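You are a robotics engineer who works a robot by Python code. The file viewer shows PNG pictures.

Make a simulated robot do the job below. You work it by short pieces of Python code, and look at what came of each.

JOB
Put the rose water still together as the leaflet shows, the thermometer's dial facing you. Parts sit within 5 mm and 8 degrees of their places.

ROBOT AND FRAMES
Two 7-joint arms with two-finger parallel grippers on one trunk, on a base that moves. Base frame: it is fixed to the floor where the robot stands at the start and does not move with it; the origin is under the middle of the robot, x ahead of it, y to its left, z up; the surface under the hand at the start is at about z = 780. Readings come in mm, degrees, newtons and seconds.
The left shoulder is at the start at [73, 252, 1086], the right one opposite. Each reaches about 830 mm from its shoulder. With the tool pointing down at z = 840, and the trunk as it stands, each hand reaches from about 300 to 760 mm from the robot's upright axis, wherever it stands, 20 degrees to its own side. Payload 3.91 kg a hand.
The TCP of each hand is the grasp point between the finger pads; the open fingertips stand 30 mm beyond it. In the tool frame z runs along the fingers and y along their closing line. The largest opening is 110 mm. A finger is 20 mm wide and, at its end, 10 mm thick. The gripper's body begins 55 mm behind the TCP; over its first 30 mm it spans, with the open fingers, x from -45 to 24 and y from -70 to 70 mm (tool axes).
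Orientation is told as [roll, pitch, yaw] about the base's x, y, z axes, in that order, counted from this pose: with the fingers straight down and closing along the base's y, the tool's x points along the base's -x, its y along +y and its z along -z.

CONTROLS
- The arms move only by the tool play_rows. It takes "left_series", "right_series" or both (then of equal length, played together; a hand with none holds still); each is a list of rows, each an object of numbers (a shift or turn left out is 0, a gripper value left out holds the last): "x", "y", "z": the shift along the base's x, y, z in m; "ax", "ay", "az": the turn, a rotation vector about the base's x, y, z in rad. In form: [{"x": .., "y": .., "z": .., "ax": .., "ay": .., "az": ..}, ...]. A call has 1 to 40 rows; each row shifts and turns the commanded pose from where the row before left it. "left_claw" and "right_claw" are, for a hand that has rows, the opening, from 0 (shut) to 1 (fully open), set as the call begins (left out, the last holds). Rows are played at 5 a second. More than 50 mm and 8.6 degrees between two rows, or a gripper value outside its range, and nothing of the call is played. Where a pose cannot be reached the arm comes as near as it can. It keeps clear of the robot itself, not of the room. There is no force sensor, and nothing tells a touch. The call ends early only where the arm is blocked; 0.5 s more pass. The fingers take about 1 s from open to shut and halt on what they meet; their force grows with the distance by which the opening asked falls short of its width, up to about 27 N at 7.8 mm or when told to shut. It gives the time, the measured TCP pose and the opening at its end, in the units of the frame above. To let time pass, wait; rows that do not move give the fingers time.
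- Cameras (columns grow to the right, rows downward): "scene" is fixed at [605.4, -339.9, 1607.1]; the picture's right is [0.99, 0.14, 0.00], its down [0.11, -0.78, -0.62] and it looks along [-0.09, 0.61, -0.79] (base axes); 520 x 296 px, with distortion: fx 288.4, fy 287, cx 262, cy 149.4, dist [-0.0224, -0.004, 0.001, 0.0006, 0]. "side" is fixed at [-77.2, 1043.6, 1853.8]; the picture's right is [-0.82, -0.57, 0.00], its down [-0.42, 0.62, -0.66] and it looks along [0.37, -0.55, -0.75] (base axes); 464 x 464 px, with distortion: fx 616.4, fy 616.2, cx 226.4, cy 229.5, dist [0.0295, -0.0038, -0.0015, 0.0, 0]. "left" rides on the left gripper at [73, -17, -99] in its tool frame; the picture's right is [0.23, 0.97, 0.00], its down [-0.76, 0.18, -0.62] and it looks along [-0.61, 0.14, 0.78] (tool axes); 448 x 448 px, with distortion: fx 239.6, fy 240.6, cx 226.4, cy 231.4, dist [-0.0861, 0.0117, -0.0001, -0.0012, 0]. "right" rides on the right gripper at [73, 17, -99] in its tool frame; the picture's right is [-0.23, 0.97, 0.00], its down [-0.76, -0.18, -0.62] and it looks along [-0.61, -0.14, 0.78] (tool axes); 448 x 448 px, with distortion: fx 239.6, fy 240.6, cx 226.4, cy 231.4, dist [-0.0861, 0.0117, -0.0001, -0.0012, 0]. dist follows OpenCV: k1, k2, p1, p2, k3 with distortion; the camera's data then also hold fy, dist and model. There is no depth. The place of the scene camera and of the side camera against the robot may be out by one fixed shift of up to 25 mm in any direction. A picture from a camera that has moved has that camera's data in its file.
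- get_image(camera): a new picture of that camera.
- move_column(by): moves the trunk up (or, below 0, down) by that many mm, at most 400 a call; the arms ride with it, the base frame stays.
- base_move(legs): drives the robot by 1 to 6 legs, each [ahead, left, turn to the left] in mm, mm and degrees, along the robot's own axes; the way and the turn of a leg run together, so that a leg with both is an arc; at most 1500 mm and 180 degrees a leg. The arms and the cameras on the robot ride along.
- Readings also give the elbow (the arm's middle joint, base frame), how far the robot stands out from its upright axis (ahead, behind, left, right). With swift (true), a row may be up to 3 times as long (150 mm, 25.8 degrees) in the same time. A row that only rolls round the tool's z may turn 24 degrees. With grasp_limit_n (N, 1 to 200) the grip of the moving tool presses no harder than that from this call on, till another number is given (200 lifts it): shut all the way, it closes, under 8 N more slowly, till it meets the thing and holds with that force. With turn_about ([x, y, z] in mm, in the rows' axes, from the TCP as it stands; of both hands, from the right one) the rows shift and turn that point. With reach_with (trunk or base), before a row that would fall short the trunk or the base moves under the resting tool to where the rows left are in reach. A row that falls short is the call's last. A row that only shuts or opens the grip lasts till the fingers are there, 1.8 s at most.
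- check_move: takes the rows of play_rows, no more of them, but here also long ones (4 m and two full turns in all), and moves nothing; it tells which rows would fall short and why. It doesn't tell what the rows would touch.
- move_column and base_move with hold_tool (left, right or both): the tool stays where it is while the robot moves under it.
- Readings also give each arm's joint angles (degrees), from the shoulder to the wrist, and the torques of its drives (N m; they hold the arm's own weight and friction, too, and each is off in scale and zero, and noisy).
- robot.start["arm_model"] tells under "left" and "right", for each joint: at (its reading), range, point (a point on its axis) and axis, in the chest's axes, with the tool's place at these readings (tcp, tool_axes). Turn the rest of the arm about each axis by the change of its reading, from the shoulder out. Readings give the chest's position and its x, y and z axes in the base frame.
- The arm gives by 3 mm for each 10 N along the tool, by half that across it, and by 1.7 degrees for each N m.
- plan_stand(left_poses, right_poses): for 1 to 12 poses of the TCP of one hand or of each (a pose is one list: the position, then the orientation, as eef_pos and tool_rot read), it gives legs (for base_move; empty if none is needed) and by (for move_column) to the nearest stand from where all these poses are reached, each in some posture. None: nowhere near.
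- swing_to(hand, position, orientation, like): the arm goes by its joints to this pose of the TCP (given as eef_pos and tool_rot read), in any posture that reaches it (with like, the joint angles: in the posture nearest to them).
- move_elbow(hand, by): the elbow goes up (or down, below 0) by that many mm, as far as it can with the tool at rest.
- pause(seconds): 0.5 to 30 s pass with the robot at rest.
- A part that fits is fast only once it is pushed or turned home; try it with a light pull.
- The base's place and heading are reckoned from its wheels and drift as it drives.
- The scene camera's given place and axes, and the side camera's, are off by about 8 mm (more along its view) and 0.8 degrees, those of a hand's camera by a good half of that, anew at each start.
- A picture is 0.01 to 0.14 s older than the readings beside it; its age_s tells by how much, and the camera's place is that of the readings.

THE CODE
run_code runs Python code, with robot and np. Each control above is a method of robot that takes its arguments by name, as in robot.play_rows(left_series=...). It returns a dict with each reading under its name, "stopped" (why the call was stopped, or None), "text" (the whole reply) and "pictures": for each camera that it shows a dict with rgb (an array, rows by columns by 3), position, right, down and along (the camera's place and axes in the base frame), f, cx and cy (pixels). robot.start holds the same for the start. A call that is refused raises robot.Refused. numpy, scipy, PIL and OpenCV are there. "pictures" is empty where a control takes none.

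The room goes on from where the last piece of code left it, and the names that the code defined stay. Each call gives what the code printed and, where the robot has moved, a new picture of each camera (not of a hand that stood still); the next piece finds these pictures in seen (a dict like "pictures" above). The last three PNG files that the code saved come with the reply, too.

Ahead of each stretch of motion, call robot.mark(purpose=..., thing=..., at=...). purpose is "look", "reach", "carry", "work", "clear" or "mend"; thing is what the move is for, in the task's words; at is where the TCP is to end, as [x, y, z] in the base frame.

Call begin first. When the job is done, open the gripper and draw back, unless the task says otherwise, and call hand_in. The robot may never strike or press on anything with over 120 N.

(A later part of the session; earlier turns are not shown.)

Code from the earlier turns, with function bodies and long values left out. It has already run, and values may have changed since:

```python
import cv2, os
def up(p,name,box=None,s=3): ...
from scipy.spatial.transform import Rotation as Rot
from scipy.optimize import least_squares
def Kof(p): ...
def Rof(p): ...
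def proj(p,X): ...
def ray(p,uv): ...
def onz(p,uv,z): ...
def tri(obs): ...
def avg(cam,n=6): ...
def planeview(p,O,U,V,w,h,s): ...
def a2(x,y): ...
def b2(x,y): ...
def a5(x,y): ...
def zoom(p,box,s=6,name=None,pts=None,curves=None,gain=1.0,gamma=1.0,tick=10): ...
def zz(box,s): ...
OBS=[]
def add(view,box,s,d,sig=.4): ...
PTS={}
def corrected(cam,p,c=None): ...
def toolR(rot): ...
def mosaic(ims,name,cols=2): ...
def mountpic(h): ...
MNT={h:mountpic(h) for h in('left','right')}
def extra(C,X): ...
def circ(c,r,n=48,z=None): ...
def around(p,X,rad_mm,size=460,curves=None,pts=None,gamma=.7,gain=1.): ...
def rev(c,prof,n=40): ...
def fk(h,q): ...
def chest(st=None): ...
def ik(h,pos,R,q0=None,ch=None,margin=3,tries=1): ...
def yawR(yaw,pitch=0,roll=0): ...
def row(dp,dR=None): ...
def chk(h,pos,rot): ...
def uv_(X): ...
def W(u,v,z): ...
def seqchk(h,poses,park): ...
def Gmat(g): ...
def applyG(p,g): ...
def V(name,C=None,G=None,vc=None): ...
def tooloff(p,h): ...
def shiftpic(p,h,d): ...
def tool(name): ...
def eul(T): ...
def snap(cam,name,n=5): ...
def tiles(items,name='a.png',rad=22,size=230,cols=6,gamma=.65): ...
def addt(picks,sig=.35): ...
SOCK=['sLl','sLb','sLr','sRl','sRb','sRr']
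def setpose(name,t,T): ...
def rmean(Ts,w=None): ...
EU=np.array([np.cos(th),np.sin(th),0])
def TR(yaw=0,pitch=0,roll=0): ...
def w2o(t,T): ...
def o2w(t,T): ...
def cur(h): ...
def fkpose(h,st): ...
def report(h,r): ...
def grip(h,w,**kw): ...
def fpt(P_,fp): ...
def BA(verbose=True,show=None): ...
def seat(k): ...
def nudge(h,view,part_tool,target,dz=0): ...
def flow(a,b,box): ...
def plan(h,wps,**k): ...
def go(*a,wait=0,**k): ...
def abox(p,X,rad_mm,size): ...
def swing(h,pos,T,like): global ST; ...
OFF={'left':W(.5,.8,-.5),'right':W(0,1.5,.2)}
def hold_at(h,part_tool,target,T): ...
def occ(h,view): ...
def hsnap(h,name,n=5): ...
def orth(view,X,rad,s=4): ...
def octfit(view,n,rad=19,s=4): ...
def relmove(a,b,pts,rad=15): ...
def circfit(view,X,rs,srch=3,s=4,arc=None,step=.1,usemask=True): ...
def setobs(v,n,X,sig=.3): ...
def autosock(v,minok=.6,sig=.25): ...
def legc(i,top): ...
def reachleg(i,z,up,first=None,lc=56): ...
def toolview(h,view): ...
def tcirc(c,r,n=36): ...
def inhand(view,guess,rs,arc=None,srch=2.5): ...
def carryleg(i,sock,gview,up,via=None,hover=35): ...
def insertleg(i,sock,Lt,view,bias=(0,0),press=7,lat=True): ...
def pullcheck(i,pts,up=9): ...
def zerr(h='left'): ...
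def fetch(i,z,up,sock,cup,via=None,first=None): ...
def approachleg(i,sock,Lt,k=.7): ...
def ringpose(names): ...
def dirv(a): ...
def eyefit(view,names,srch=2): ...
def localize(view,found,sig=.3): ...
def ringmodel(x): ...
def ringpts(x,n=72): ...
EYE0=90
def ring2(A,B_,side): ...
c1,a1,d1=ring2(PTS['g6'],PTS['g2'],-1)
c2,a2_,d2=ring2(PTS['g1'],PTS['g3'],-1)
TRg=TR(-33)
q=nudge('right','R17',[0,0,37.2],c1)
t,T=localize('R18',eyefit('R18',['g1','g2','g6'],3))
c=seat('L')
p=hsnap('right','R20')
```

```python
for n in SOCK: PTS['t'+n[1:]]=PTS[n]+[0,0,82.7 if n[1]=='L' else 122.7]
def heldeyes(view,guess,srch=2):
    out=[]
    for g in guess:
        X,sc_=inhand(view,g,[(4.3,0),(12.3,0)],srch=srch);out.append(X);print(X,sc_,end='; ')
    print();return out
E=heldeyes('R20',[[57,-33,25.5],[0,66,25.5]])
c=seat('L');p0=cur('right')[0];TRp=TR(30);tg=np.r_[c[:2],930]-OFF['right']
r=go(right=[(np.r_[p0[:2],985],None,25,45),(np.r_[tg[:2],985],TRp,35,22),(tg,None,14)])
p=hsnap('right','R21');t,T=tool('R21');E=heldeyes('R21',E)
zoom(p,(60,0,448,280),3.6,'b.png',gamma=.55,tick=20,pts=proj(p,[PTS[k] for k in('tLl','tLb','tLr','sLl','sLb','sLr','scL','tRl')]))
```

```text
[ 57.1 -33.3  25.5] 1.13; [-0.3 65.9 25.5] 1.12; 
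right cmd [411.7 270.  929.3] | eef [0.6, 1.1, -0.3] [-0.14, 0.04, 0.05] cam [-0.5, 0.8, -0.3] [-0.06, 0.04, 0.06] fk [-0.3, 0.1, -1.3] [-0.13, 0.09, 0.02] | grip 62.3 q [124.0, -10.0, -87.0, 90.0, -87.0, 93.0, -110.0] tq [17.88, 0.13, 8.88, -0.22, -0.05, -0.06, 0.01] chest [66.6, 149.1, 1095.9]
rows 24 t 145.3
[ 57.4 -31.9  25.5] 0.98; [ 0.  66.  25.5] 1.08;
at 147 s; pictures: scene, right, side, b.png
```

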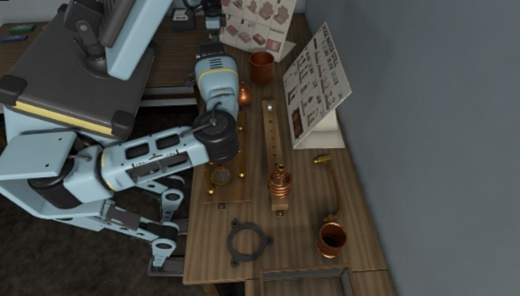

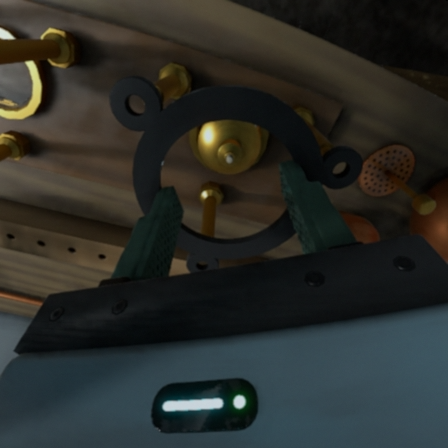

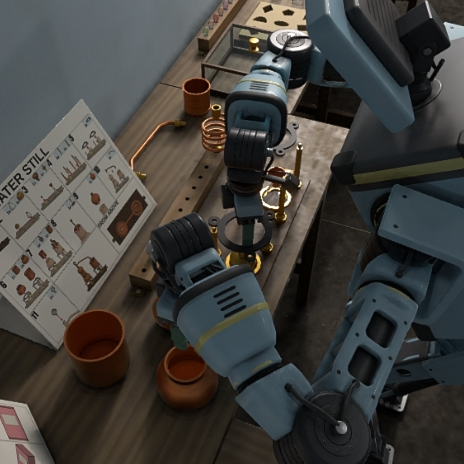

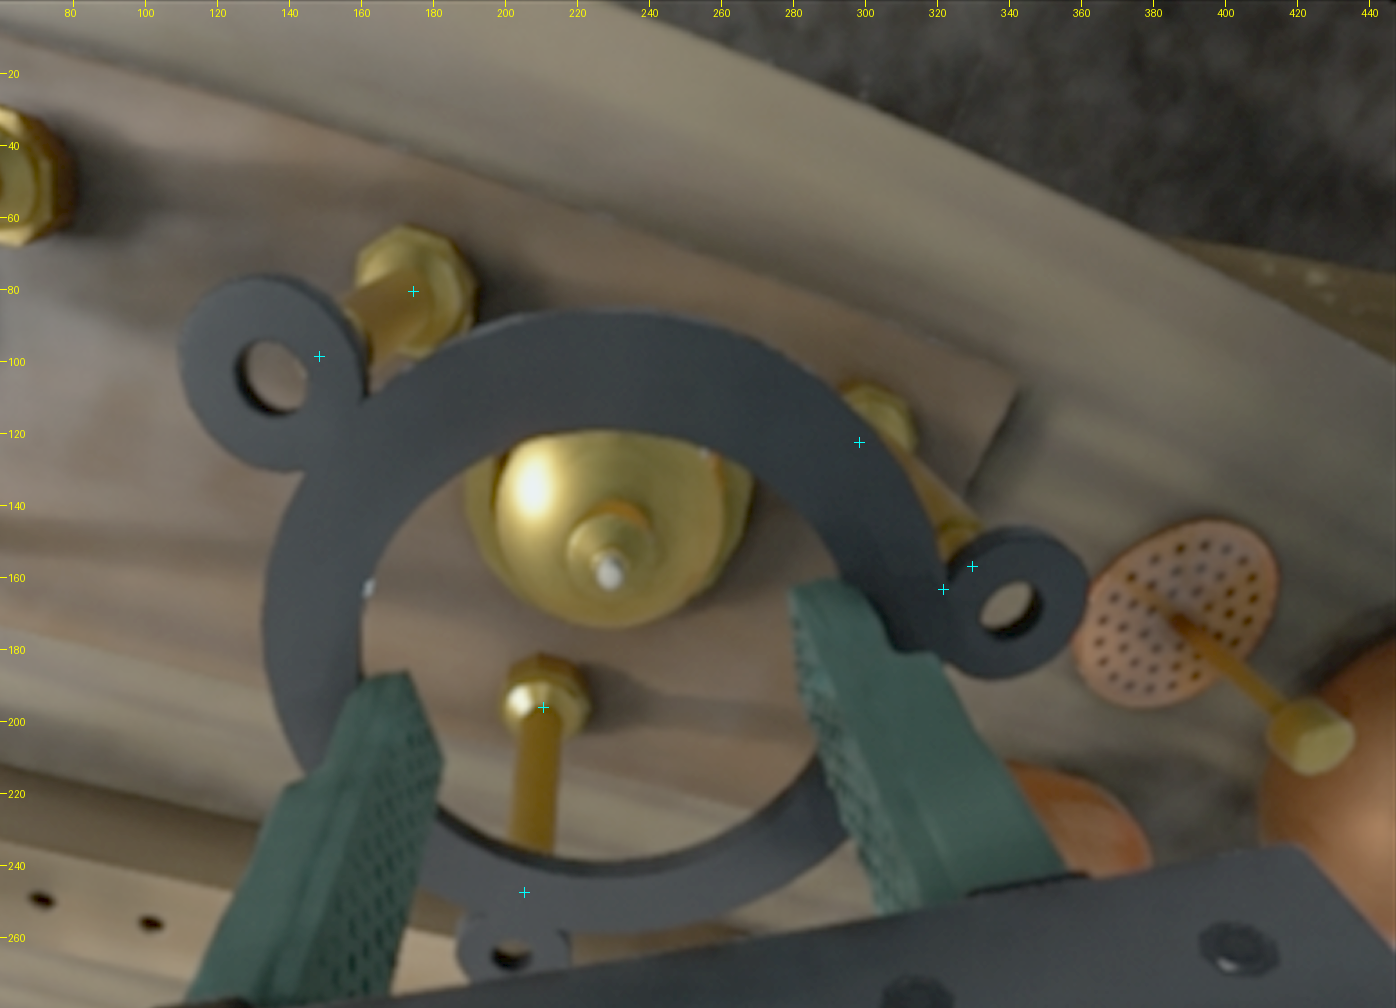

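```python
def edgefit(p,curvefn,x0,sig,mask=None,search=2.5,iters=4,minG=.04):
    """fit model curves (list of closed 3D polylines, with sign of brightness step outward or 0) to picture edges"""
    I=cv2.GaussianBlur(np.log(p['rgb'].astype(np.float32)+10),(0,0),.6);x=np.array(x0,float);x0=x.copy()
    for it in range(iters):
        cs=curvefn(x);T_=[];N_=[];K=[]
        off=np.arange(-search,search+.01,.1) if it<2 else np.arange(-1.2,1.21,.1)
        for c,use in cs:
            uv=proj(p,c);tg=np.roll(uv,-1,0)-np.roll(uv,1,0);n=np.c_[tg[:,1],-tg[:,0]];n/=np.linalg.norm(n,axis=1,keepdims=True)
            f=lambda o:cv2.remap(I,*[(uv[:,k,None]+n[:,k,None]*o[None]).astype(np.float32) for k in(0,1)],cv2.INTER_CUBIC)
            G=np.linalg.norm(f(off+.5)-f(off-.5),axis=2);j=G.argmax(1);ok=use&(G.max(1)>minG)&(j>0)&(j<len(off)-1)&(uv.min(1)>3)&(uv[:,0]<I.shape[1]-4)&(uv[:,1]<I.shape[0]-4)
            if mask is not None: ii=np.clip(uv.round().astype(int),0,447);ok&=mask[ii[:,1],ii[:,0]]==0
            T_.append(uv+n*off[j][:,None]);N_.append(n);K.append(ok)
        T_,N_,K=np.vstack(T_),np.vstack(N_),np.concatenate(K)
        res=lambda y:np.r_[(((proj(p,np.vstack([c for c,_ in curvefn(y)]))-T_)*N_).sum(1))[K]/.4,(y-x0)/sig]
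        s=least_squares(res,x,loss='cauchy',f_scale=1.);x=s.x
    return x,int(K.sum()),float(np.median(np.abs(s.fun[:-len(x)]))*.4)
def ringcurves(x):
    c,R=ringmodel(x);a=np.linspace(0,2*np.pi,120,endpoint=False);e=np.c_[np.cos(a),np.sin(a),0*a];eyes=np.array([[66*np.cos(b),66*np.sin(b),0] for b in np.radians(EYE0+np.array([0,120,240]))])
    cam=np.array([73,17,0]);out=[]
    # only edges whose wall faces away from the camera are clean
    def add_(cen,r,ee,sgn,extra=True):
        P_=cen+ee*r;d=cam-(P_+[c[0],c[1],0]);out.append((c+P_@R.T,((d*ee).sum(1)*sgn<3)&extra))
    add_(0,RIN,e,-1);P_=e*ROUT;add_(0,ROUT,e,1,np.min([np.linalg.norm(P_-q,axis=1) for q in eyes],0)>14)
    for q in eyes:
        add_(q,4.3,e[::4],-1);add_(q,12.2,e[::3],1,np.linalg.norm(q+e[::3]*12.2,axis=1)>57)
    return out
RIN,ROUT=40.2,55.
for v in('R19','R20','R21'):
    tv=toolview('right',v);x,n,m=edgefit(tv,ringcurves,[0,0,25.5,0,0,0],np.array([2,2,2,3,3,3.]),occ('right',v));print(v,x.round(2).tolist(),n,round(m,2))
XR=x
zoom(tv,(90,60,380,280),4.6,'b.png',gamma=.5,tick=20,curves=[proj(tv,c[u]) for c,u in ringcurves(x)])
PTS['wick']=tri([(V('Lh2'),(308,96)),(V('R21'),zz((60,0),3.6)(610,576)),(V('Lh3'),(142,148))])[0]
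tiles([('R21',['sLr','sLb','sLl','sRl','wick','sieveK','bFL']),('Lh2',['wick']),('Lh3',['wick','tLl','tLr']),('Lp2',['wick']),('L15',['tLl','sieveK']),('Lh6',['tRl']),('sd8',['tLr','tRl','tRr'])],size=230,cols=6,rad=18)
```

```text
R19 [0.97, 0.19, 23.66, 1.12, -0.07, 0.75] 123 0.24
R20 [0.9, 0.36, 23.57, 1.28, 0.11, 0.61] 135 0.3
R21 [0.98, 0.0, 24.29, 0.7, -0.88, 0.36] 133 0.22
at 147 s; pictures: b.png, a.png
```

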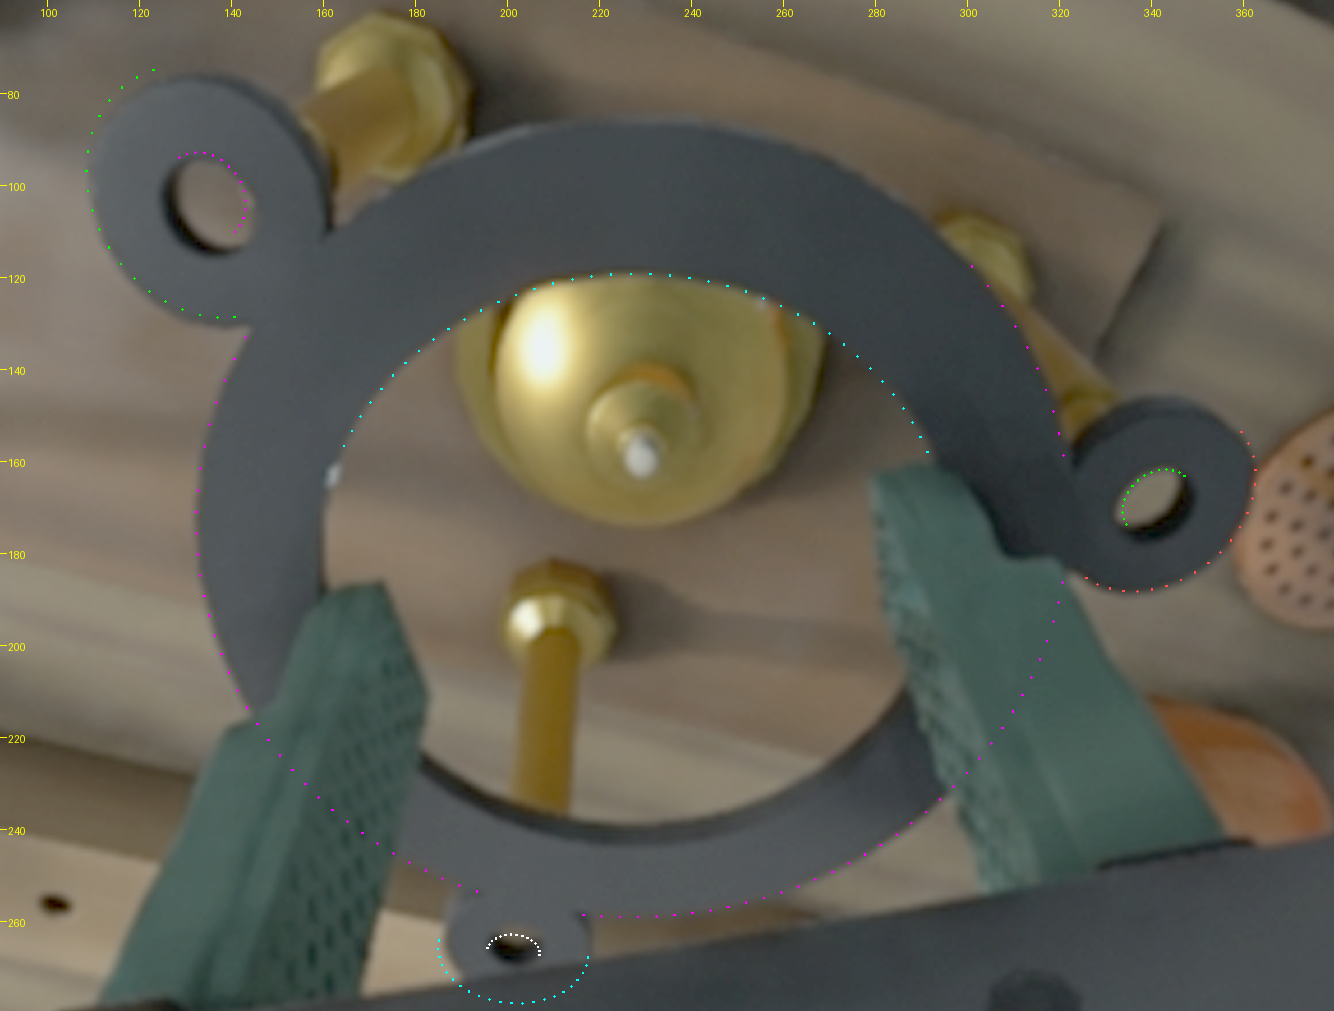

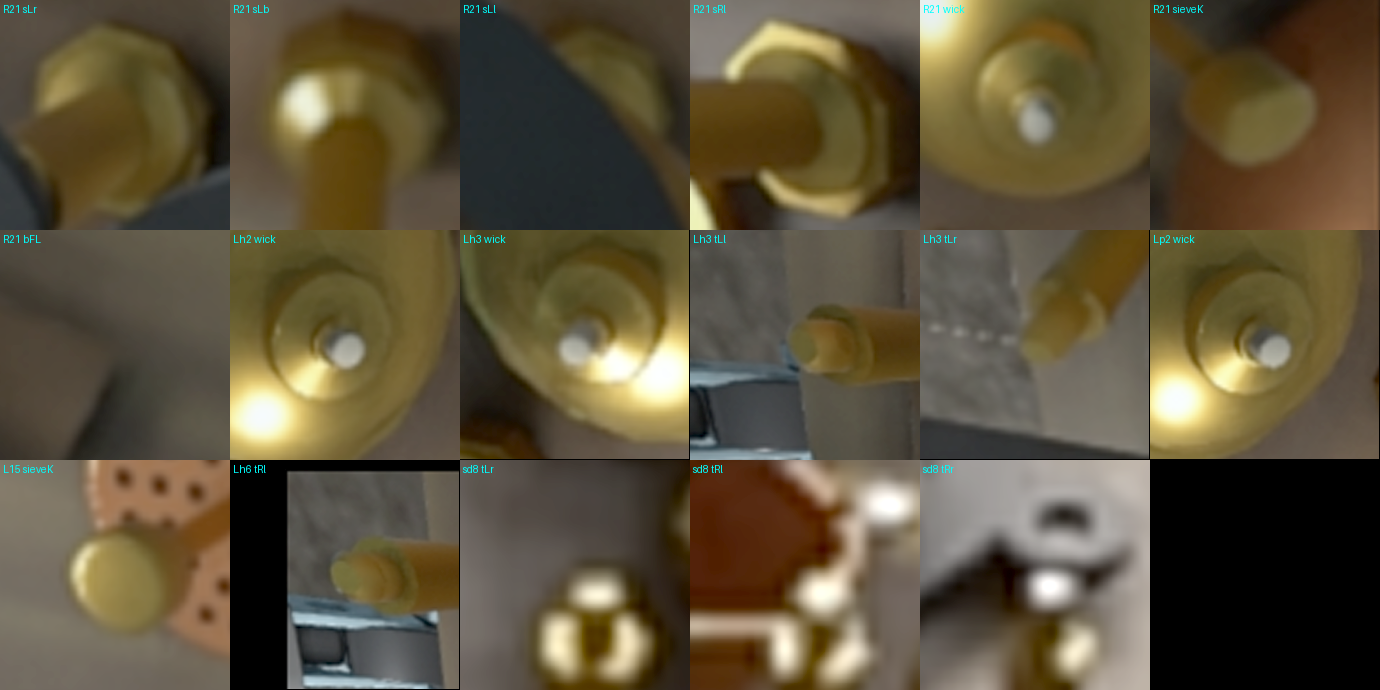

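```python
addt([(121,119,.5),(357,120,.6),(808,119,.4),(1037,124),(1267,120),(110,357,.8),(348,351),(575,349),(1275,351),(118,581),(806,344,.4),(1039,347,.5),(346,575,.4),(597,592,.4),(820,594,.4),(1050,588,.4)],sig=.3)
autosock('Lp2',.6);OBS[:]=[o for o in OBS if not(o[0]=='Lp2' and o[1] in('sLr','sLl'))]
BA(show=['wick','sieveK','tLr','tRl']+SOCK[:3])
for v,n,in(('Lh3','tLl'),('Lh3','tLr'),('Lh6','tRl'),('sd8','tLr'),('sd8','tRl'),('sd8','tRr')):
    o=[o for o in OBS if o[0]==v and o[1]==n][0];S=PTS['s'+n[1:]];print(v,n,[uv_(onz(V(v),o[2],S[2]+hh+(40 if n[1]=='R' else 0))-S).round(1).tolist() for hh in(81,82.7)])
def ringpnp(uvs,z0=25.8):
    m=corrected('right',MNT['right'])
    f=lambda x:np.r_[((proj(m,ringpts(x)[1])-np.array(uvs))/.35).ravel(),(x[2]-z0)/.5,x[3]/.5,x[4]/.5]
    s=least_squares(f,[0,0,z0,0,0,0.]);print('ring',s.x.round(2).tolist(),(s.fun[:6]*.35).round(2).tolist());return s.x
z46=zz((90,60),4.6)
print(ringpts([0,0,25,0,0,0])[1])
XR=ringpnp([z46(1155,505),z46(513,947),z46(208,205)])
def ringalign(view,XR,side):
    t,T=tool(view);Ew=t+ringpts(XR)[1]@T.T;S=np.array([PTS['s'+side+k] for k in'lbr']);S=S[[np.argmin(np.linalg.norm(S[:,:2]-e[:2],axis=1)) for e in Ew]]
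    a=Ew-Ew.mean(0);b=S-S.mean(0);ang=np.degrees(np.arctan2((a[:,0]*b[:,1]-a[:,1]*b[:,0]).sum(),(a[:,:2]*b[:,:2]).sum()));d=S.mean(0)-Ew.mean(0);d[2]=0
    print('eyes',[uv_(e).tolist() for e in Ew.round(1)],'shift',uv_(d),'turn',round(ang,2));return d,ang,Ew[:,2].mean()
d,ang,zr=ringalign('R21',XR,'L')
```

```text
Lp2 [('sLb', [1.5, 0.1]), ('sLr', [1.0, -0.2])]
left [-3.49  0.56 -0.26  0.16 -0.14  0.04] [0.22 0.47 0.67 0.08 0.06 0.05]
right [-1.28  3.34  1.87 -0.48  0.16  0.03] [0.22 0.47 0.68 0.09 0.06 0.05]
{1: [0.4, -3.07, -0.25]} finger [-0.28, 0.8, 0.07] res 0.495
rms 0.22 [('R1', 'bBL', [-1.2, 1.7]), ('R21', 'bFL', [0.9, -1.0])]
{'R13': [0.07, -0.42, -0.0, -0.02, -0.0, -0.02], 'R21': [-0.06, 0.03, -0.15, 0.02, 0.0, 0.01], 'Lp2': [-0.75, -0.34, -0.47, -0.01, 0.03, 0.02], 'L15': [0.1, 0.11, 0.0, 0.0, -0.0, 0.0]}
wick [413.1 272.8 849.1] [0.6 0.6 0.9]; sieveK [396.5 456.3 856.2] [0.7 0.6 0.9]; tLr [378.8 214.6 882.6] [0.7 1.3 1.4]; tRl [378.9 119.3 923.2] [0.9 0.7 1.2]; sLl [379.3 329.  800.7] [0.6 0.6 0.8]; sLb [478.  272.  800.7] [0.6 0.6 0.8]; sLr [379.1 215.  800.8] [0.6 0.6 0.8]; 
Lh3 tLl [[-1.0, 0.1, 81.0], [0.1, 0.2, 82.7]]
Lh3 tLr [[-0.8, -1.1, 81.0], [0.2, 0.5, 82.7]]
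Lh6 tRl [[-1.3, -0.1, 121.0], [-0.1, 0.1, 122.7]]
sd8 tLr [[-0.0, -1.5, 81.0], [-0.4, -0.0, 82.7]]
sd8 tRl [[0.1, -1.4, 121.0], [-0.4, 0.3, 122.7]]
sd8 tRr [[0.1, -1.9, 121.0], [-0.4, 0.0, 122.7]]
[[  0.   66.   25. ]
 [-57.2 -33.   25. ]
 [ 57.2 -33.   25. ]]
ring [0.26, -0.19, 25.47, 0.13, -0.2, 0.3] [-0.25, 0.2, 0.42, -0.08, -0.07, -0.17]
eyes [[378.87277097284556, 328.04353890201486, 903.2], [477.6235781599233, 270.4281930304452, 903.6], [378.4160925909453, 213.64611128733682, 903.4]] shift [0.5 1.3 0. ] turn 0.21
at 147 s; pictures: none, as the robot has not moved
```

```python
def rotz(T,a): return Rot.from_euler('z',a,degrees=True).as_matrix()@T
c0,T0=cur('right');r=go(right=[(c0+d+[0,0,-11],rotz(T0,ang),6)])
p=hsnap('right','R22')
mv=relmove('R21','R22',['wick','sLb','sieveK','sieveC','sLr'],rad=11);print(mv,uv_(d))
t,T=tool('R22');print(uv_(t-tool('R21')[0]))
zoom(p,(90,60,380,280),4.6,'b.png',gamma=.5,tick=20,pts=proj(p,[PTS[k] for k in('tLl','tLb','tLr','wick')]))
```

```text
right cmd [412.3 271.3 918.3] | eef [0.0, 0.6, -0.3] [-0.14, 0.04, -0.16] cam [0.2, 0.3, -0.4] [-0.01, 0.02, -0.17] fk [-0.3, 0.5, -1.5] [-0.05, -0.0, -0.18] | grip 62.3 q [123.0, -10.0, -88.0, 90.0, -88.0, 92.0, -110.0] tq [16.99, 0.0, 8.42, -0.85, -0.1, -0.1, -0.06] chest [66.5, 149.1, 1095.9]
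rows 3 t 150.4
([0.95, 1.51, -11.88], 4, np.float64(0.38)) [0.5 1.3 0. ]
[  0.6   0.7 -10.9]
at 152 s; pictures: scene, right, side, b.png
```

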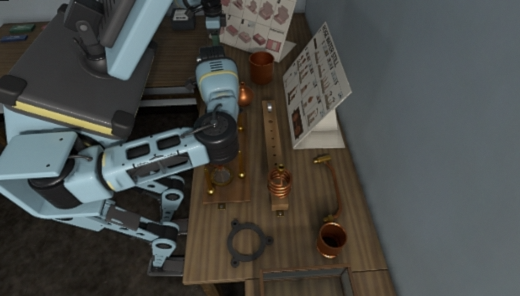

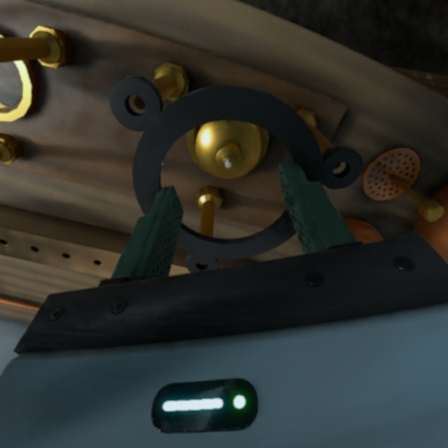

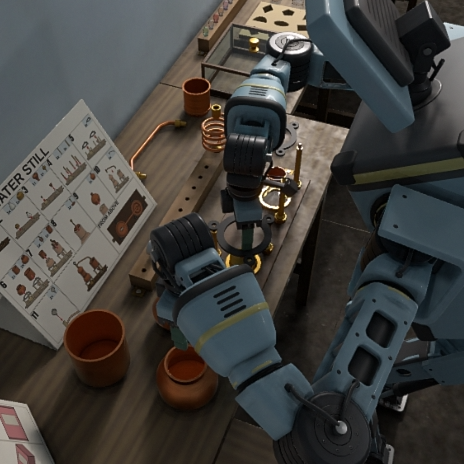

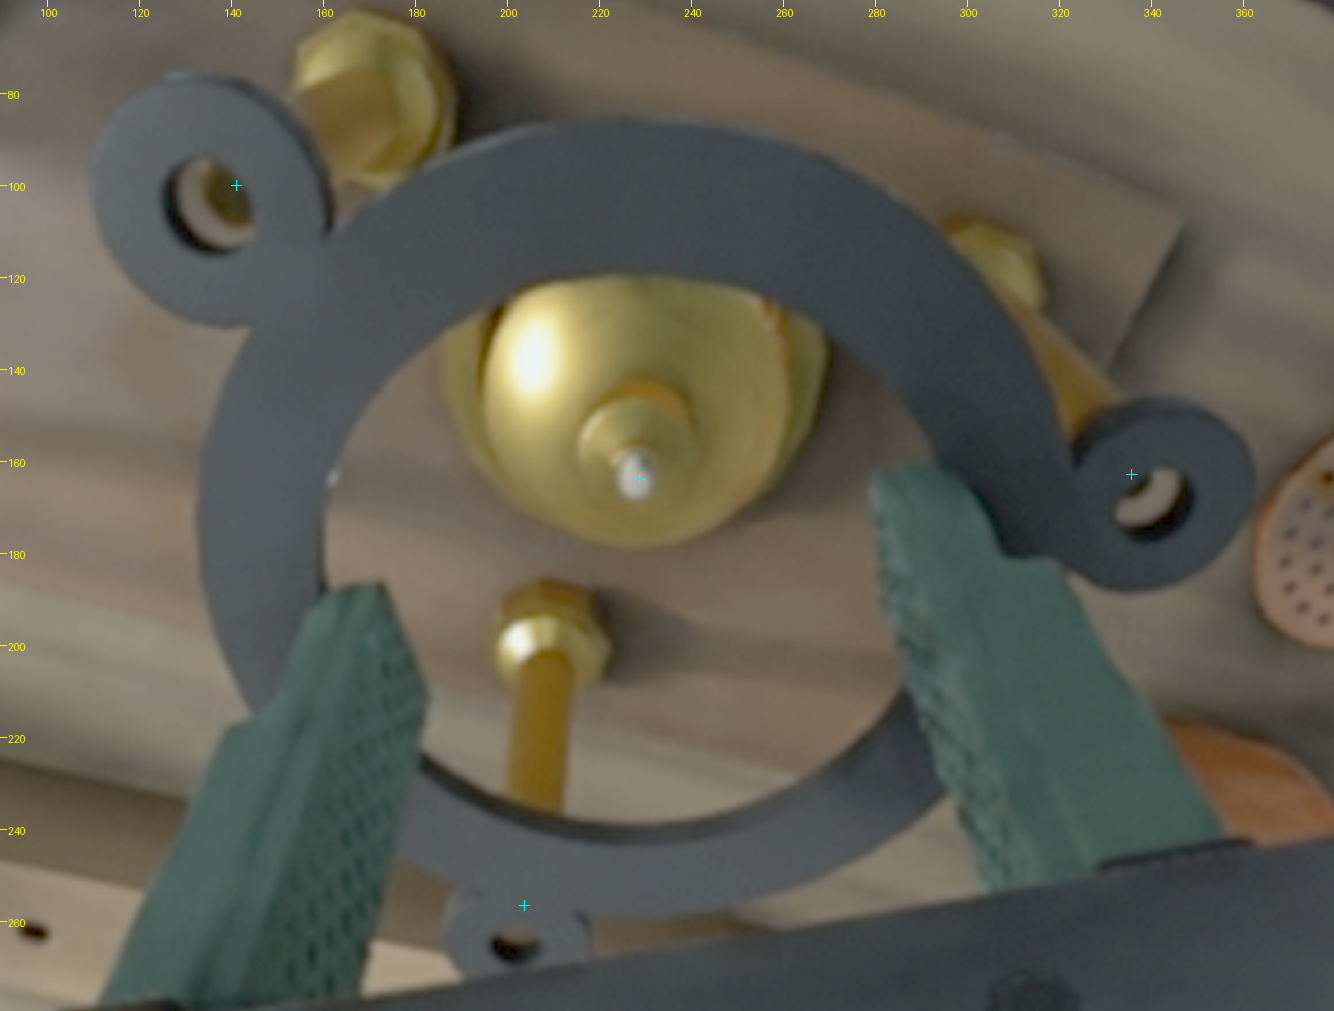

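```python
c0,T0=cur('right');r=go(right=[(c0-.2*EU+[0,0,-20],None,5)])
p=hsnap('right','R23');t,T=tool('R23');print(uv_(t))
zoom(p,(90,60,380,280),4.6,'b.png',gamma=.5,tick=20,pts=proj(p,[PTS[k] for k in('tLl','tLb','tLr','wick')]))
```

```text
right cmd [412.1 271.3 898.3] | eef [1.7, 2.3, 5.6] [0.0, 0.0, -0.16] cam [-0.1, 1.8, 5.7] [0.06, 0.03, -0.15] fk [1.5, 0.8, 5.0] [0.09, -0.05, -0.12] | grip 62.2 q [122.0, -10.0, -89.0, 90.0, -89.0, 90.0, -110.0] tq [11.45, -0.77, 3.39, -0.57, -0.09, -0.31, -0.03] chest [66.5, 148.7, 1095.3]
rows 5 t 155.5
[412.9 273.3 903.9]
at 157 s; pictures: scene, right, side, b.png
```

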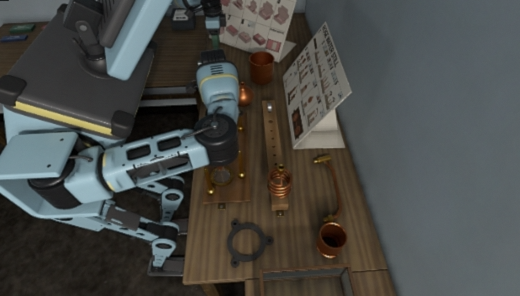

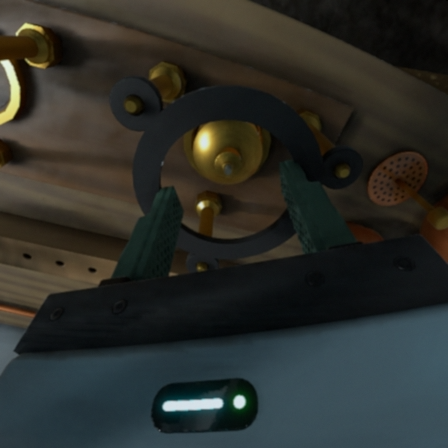

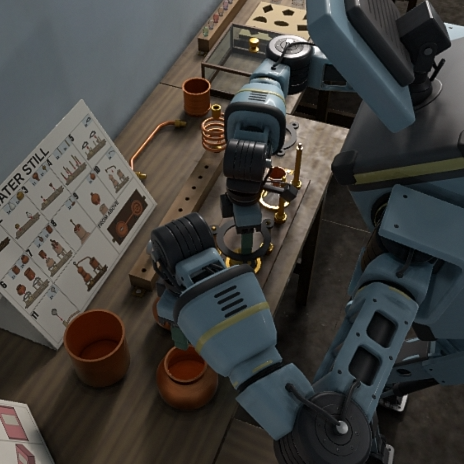

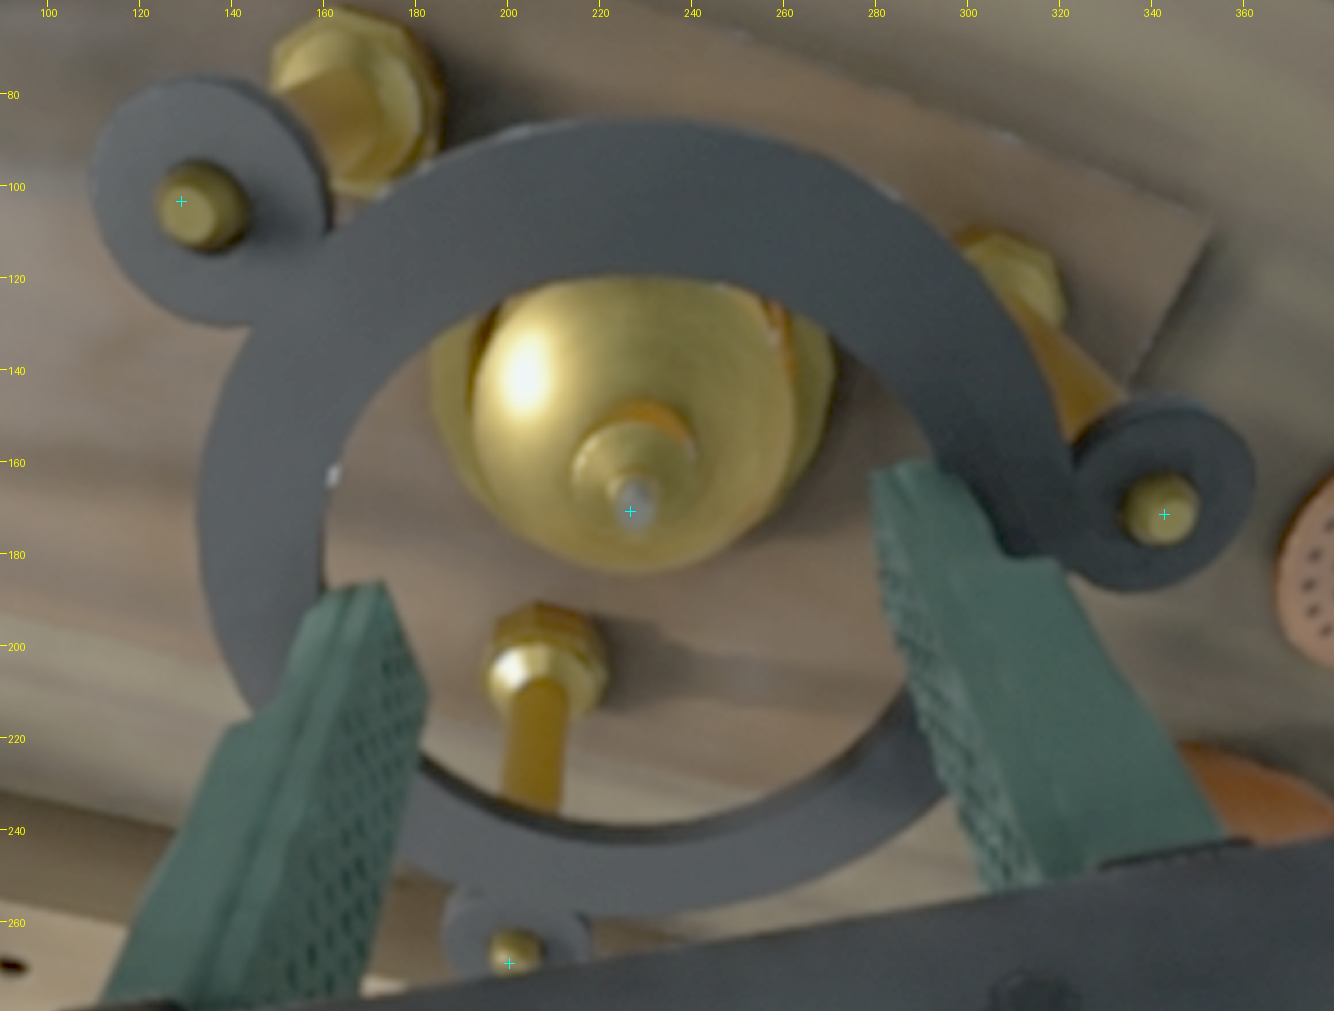

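```python
robot.mark(purpose='work',thing='ring (light pull check)',at=(cur('right')[0]+[0,0,6]).round().tolist())
r=go(right=[(cur('right')[0]+[0,0,7.7],None,7)])
p=hsnap('right','R24');print(relmove('R23','R24',['wick','sLb','sieveC','sLr'],rad=11),flow('R23','R24',(112,78,160,128)))
```

```text
right cmd [412.1 271.3 906. ] | eef [1.7, 2.3, -0.8] [-0.14, 0.04, -0.16] cam [2.3, 1.0, 0.9] [-0.18, 0.05, -0.12] fk [-0.0, 1.5, 0.3] [-0.08, 0.08, -0.02] | grip 62.3 q [122.0, -10.0, -89.0, 90.0, -89.0, 91.0, -110.0] tq [18.06, 0.41, 8.8, -0.5, 0.07, 0.05, -0.08] chest [66.5, 149.5, 1096.4]
rows 2 t 158.8
([0.22, -0.36, 1.33], 4, np.float64(0.24)) [0.42, -0.43, 0.93]
at 161 s; pictures: scene, side
```

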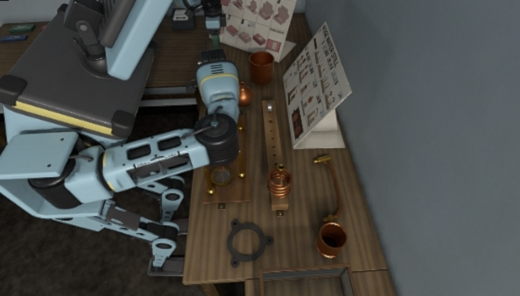

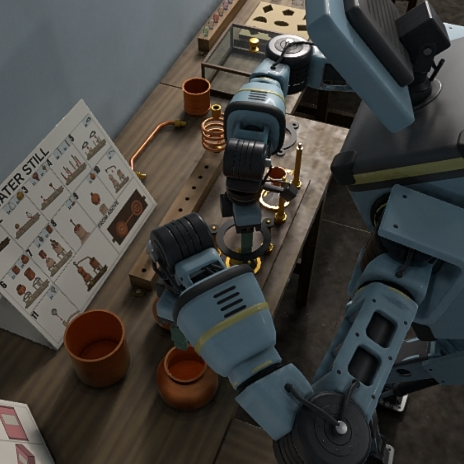

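```python
ims=[]
for v in('R23','R24'):
    for b in((105,72,165,132),(310,138,370,198),(172,225,232,285)): ims.append(zoom(V(v),b,7.6,gamma=.5))
mosaic(ims,'a.png',3)
print('ring edges',flow('R23','R24',(106,74,128,130)),flow('R23','R24',(350,146,368,190)),flow('R23','R24',(126,150,166,185)),flow('R23','R24',(205,232,280,248)),flow('R23','R24',(195,82,285,90)))
print('pegs',flow('R23','R24',(123,94,145,116)),flow('R23','R24',(332,161,352,180)))
m=corrected('right',MNT['right'])
print([ (proj(m,np.array(q)+[0,0,1.33])-proj(m,q))[0].round(2).tolist() for q in([57,-33,25],[0,66,25],[-40,0,25])])
```

```text
ring edges [0.51, -0.35, 0.96] [-0.18, -0.01, 0.99] [0.0, -0.19, 1.0] [0.29, -0.01, 1.0] [-1.13, 0.34, 0.97]
pegs [1.13, -0.8, 0.93] [-1.07, -1.57, 0.98]
[[0.84, -0.57], [-0.88, -1.0], [-0.09, -1.27]]
at 161 s; pictures: a.png
```

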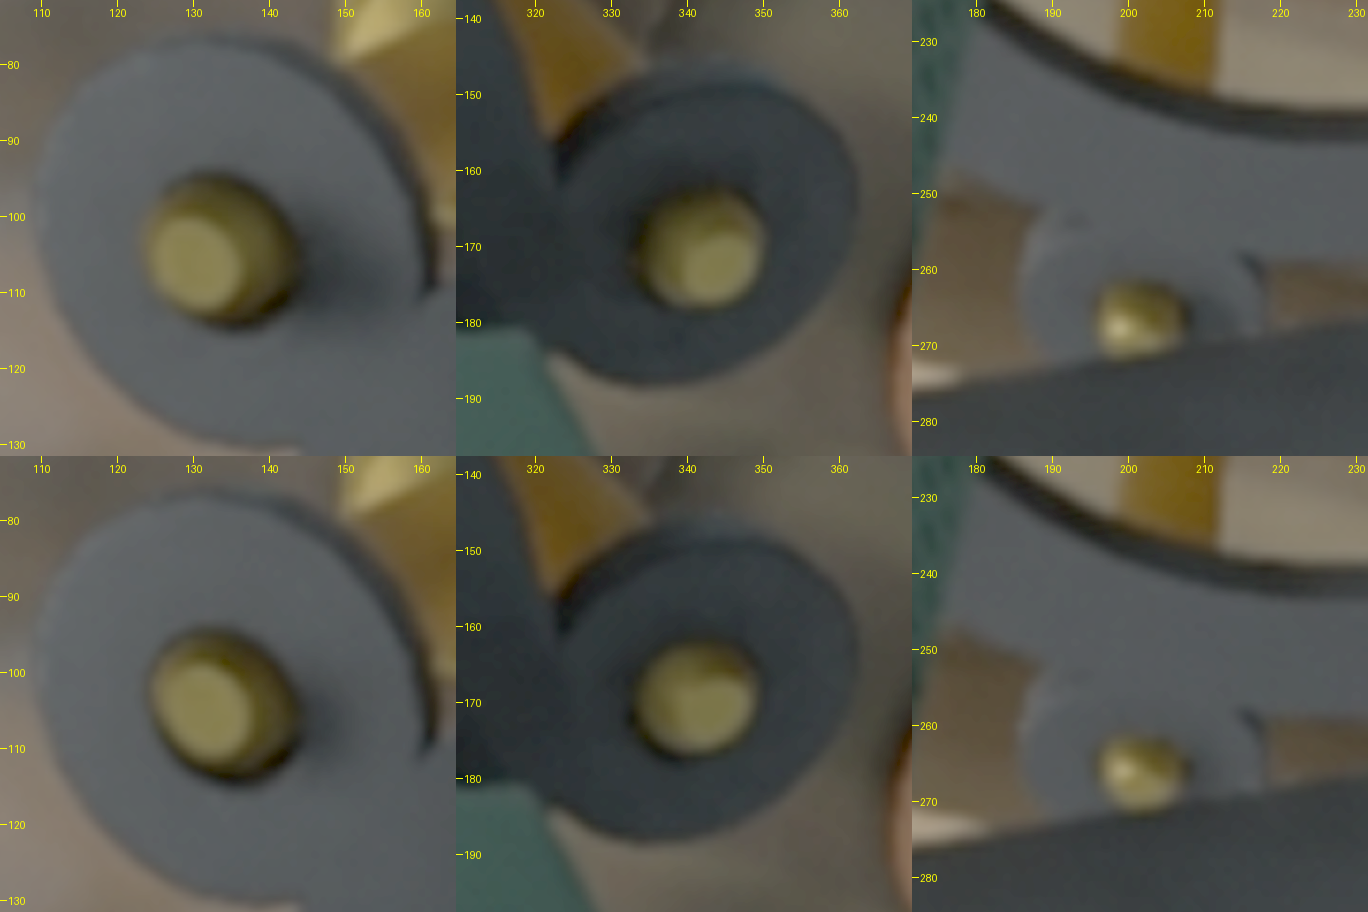

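```python
ims=[]
for v,n in(('Lh3','tLl'),('Lh3','tLr'),('Lh6','tRl'),('L2','f1'),('L2','f2'),('sd8','tLr')):
    P_=PTS[n].copy()
    if n[0]=='f': P_=np.r_[onz(V(v),[o for o in OBS if o[0]=='L2' and o[1]=='l'+n[1]][0][2],899)]
    ims.append(around(V(v),P_-[0,0,7],15,460,curves=[circ(P_,2.6,24),circ(P_-[0,0,10],6.5,40),circ(P_-[0,0,12],6.5,40)],gamma=.55))
mosaic(ims,'a.png',3)
```

```text
at 161 s; pictures: a.png
```

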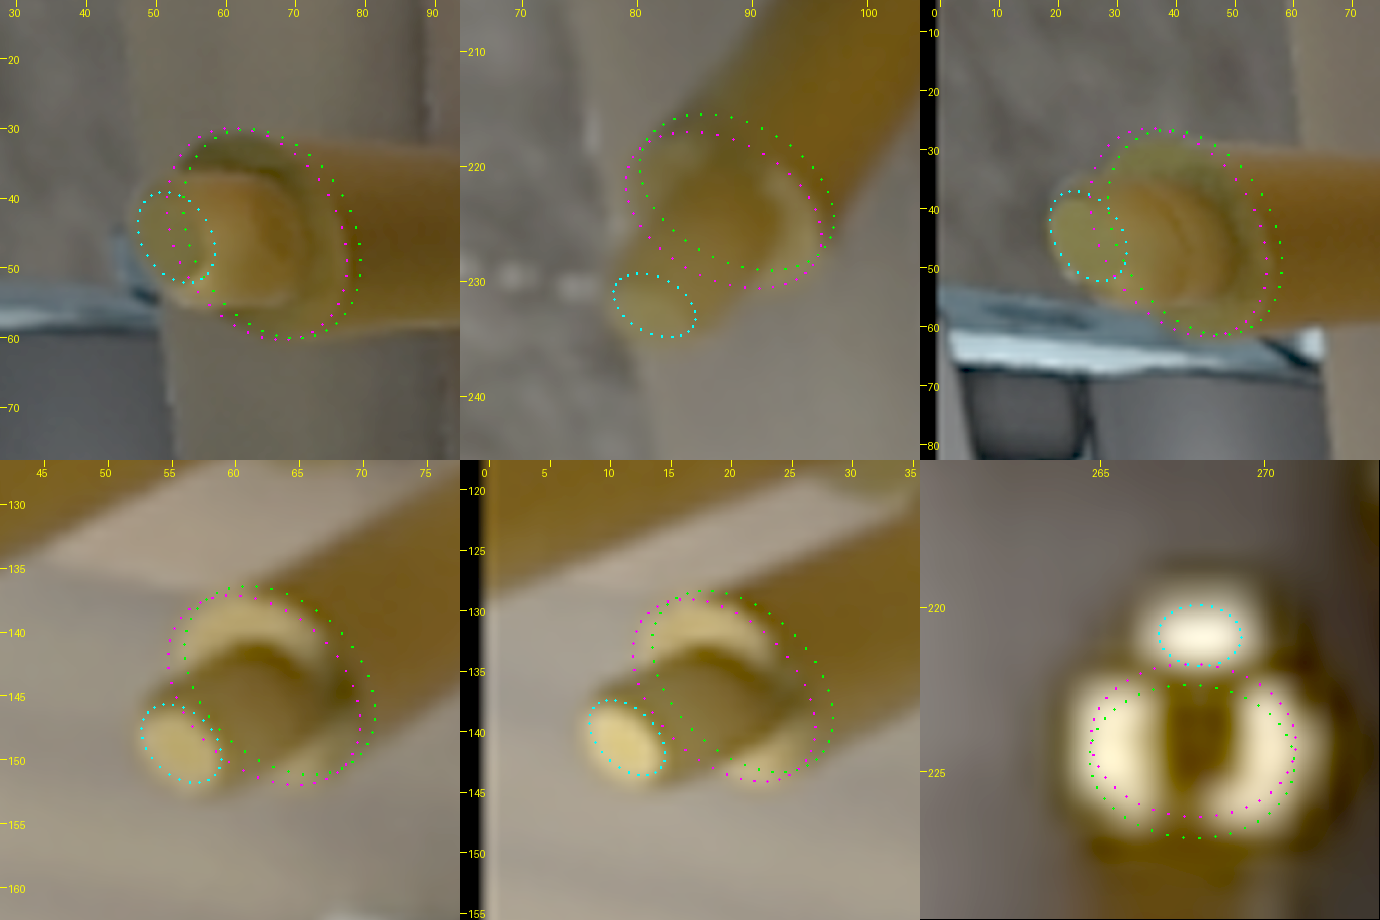

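```python
robot.mark(purpose='work',thing='ring (press home)',at=(cur('right')[0]+[0,0,-2]).round().tolist())
r=go(right=[(cur('right')[0]+[0,0,-13.5],None,5)])
p=hsnap('right','R25');print(relmove('R23','R25',['wick','sLb','sieveC','sLr'],rad=11),'pegs',flow('R23','R25',(123,94,145,116)),flow('R23','R25',(332,161,352,180)),'ring',flow('R23','R25',(350,146,368,190)),flow('R23','R25',(205,232,280,248)))
e=zerr('right');print(e)
r=go(right=[(cur('right')[0]+[0,0,e+2],None,8)])
p=hsnap('right','R26');print(relmove('R25','R26',['wick','sLb','sieveC','sLr'],rad=11),'pegs',flow('R25','R26',(123,94,145,116)),flow('R25','R26',(332,161,352,180)),'ring',flow('R25','R26',(350,146,368,190)),flow('R25','R26',(205,232,280,248)))
```

```text
right cmd [412.1 271.3 892.5] | eef [1.5, 1.5, 11.0] [0.14, -0.04, -0.16] cam [0.1, 0.5, 12.1] [0.14, -0.11, -0.21] fk [-0.8, 0.8, 11.4] [0.01, 0.0, -0.23] | grip 62.3 q [121.0, -10.0, -89.0, 89.0, -89.0, 91.0, -110.0] tq [8.75, -0.96, 0.17, -0.31, -0.11, -0.42, 0.0] chest [64.1, 147.8, 1096.2]
rows 4 t 162.2
([0.25, 0.03, -0.09], 4, np.float64(0.18)) pegs [0.07, -0.18, 0.99] [0.42, -0.37, 1.0] ring [0.27, -0.09, 0.99] [0.15, -0.02, 1.0]
11.545093053883988
right cmd [412.1 271.3 906. ] | eef [-0.2, 0.9, 0.5] [-0.05, 0.09, -0.16] cam [1.0, 0.2, 1.9] [-0.02, 0.0, -0.1] fk [0.8, -0.2, -0.1] [-0.08, 0.07, -0.12] | grip 62.3 q [122.0, -10.0, -89.0, 90.0, -89.0, 91.0, -110.0] tq [17.09, 0.18, 8.57, -0.46, -0.06, -0.03, -0.06] chest [66.6, 148.9, 1095.5]
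rows 3 t 165.3
([-0.03, -0.89, 1.7], 4, np.float64(0.19)) pegs [2.8, -0.99, 0.83] [-0.54, -1.44, 0.97] ring [-0.34, 0.07, 0.98] [0.44, -0.03, 1.0]
at 167 s; pictures: scene, side
```

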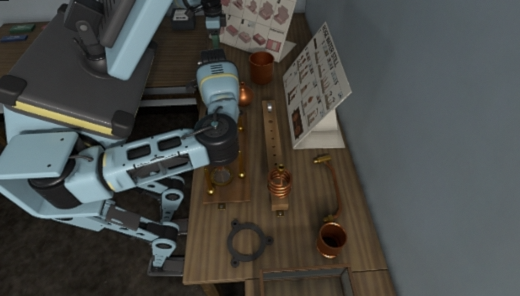

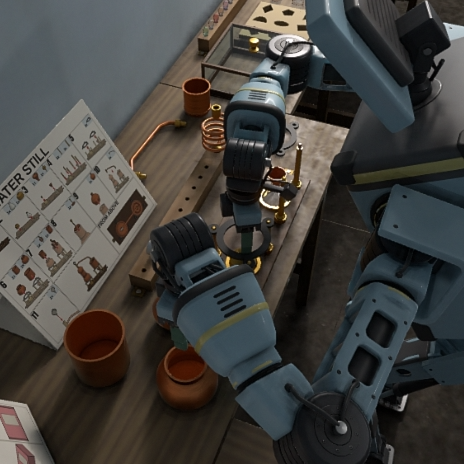

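```python
r=go(right=[(cur('right')[0]+[0,0,-2.6],None,4)])
p0=cur('right')[0];TR2=TR(29.7);tg=np.r_[c2[:2],822]-OFF['right']
robot.mark(purpose='reach',thing='second ring',at=np.r_[c2[:2],810].round().tolist())
r=go(right=[(np.r_[p0[:2],978],None,30,35),(np.r_[tg[:2],978],TR2,48,60),(tg,None,28)],rc=50,wait=2)
p=hsnap('right','R27');snap('scene','sc9',10);snap('side','sd9',10)
PTS['g5']=c2+66*dirv(-120.3)
t,T=localize('R27',eyefit('R27',['g1','g5'],3));print(uv_(t),'ring centre in tool',T.T@(c2-t))
zoom(p,(90,10,400,270),3,'b.png',gamma=.55,tick=20)
cL=np.r_[seat('L')[:2],878.8]
mosaic([around(V(v),cL-[0,0,25],95,690,curves=[circ(cL,40),circ(cL,55)]) for v in('sc9','sd9')],'a.png')
```

```text
right cmd [412.1 271.3 903.4] | eef [1.7, 0.9, 1.4] [0.0, 0.0, -0.16] cam [1.8, -0.6, 0.7] [-0.05, -0.11, -0.16] fk [0.6, 0.5, 0.5] [-0.05, 0.07, -0.12] | grip 62.2 q [122.0, -10.0, -89.0, 90.0, -89.0, 91.0, -110.0] tq [16.29, 0.2, 7.7, 0.13, -0.16, -0.13, 0.0] chest [66.5, 148.8, 1095.6]
rows 1 t 169.6
right cmd [ 486.2 -165.2  821.3] | eef [0.8, 1.8, -1.0] [-0.04, -0.14, -0.04] cam [0.6, 2.5, -0.4] [0.02, -0.15, 0.01] fk [-0.6, 0.7, -1.1] [-0.09, -0.17, -0.08] | grip 49.6 q [107.0, 61.0, -87.0, 118.0, -100.0, 85.0, -153.0] tq [13.78, 2.24, 7.25, 1.12, -0.12, -0.05, 0.02] chest [66.5, 148.9, 1095.6]
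rows 21 t 175.2
g1 1.0 [1.3, 1.3]; g5 1.36 [1.3, 0.9]; 
localize [-1.2 -1.  -0.5] [-0.01, 0.0, 0.0] res 0.04
[ 485.8 -164.   820.1] ring centre in tool [-1.   0.5 35.5]
at 175 s; pictures: scene, right, side, b.png, a.png
```

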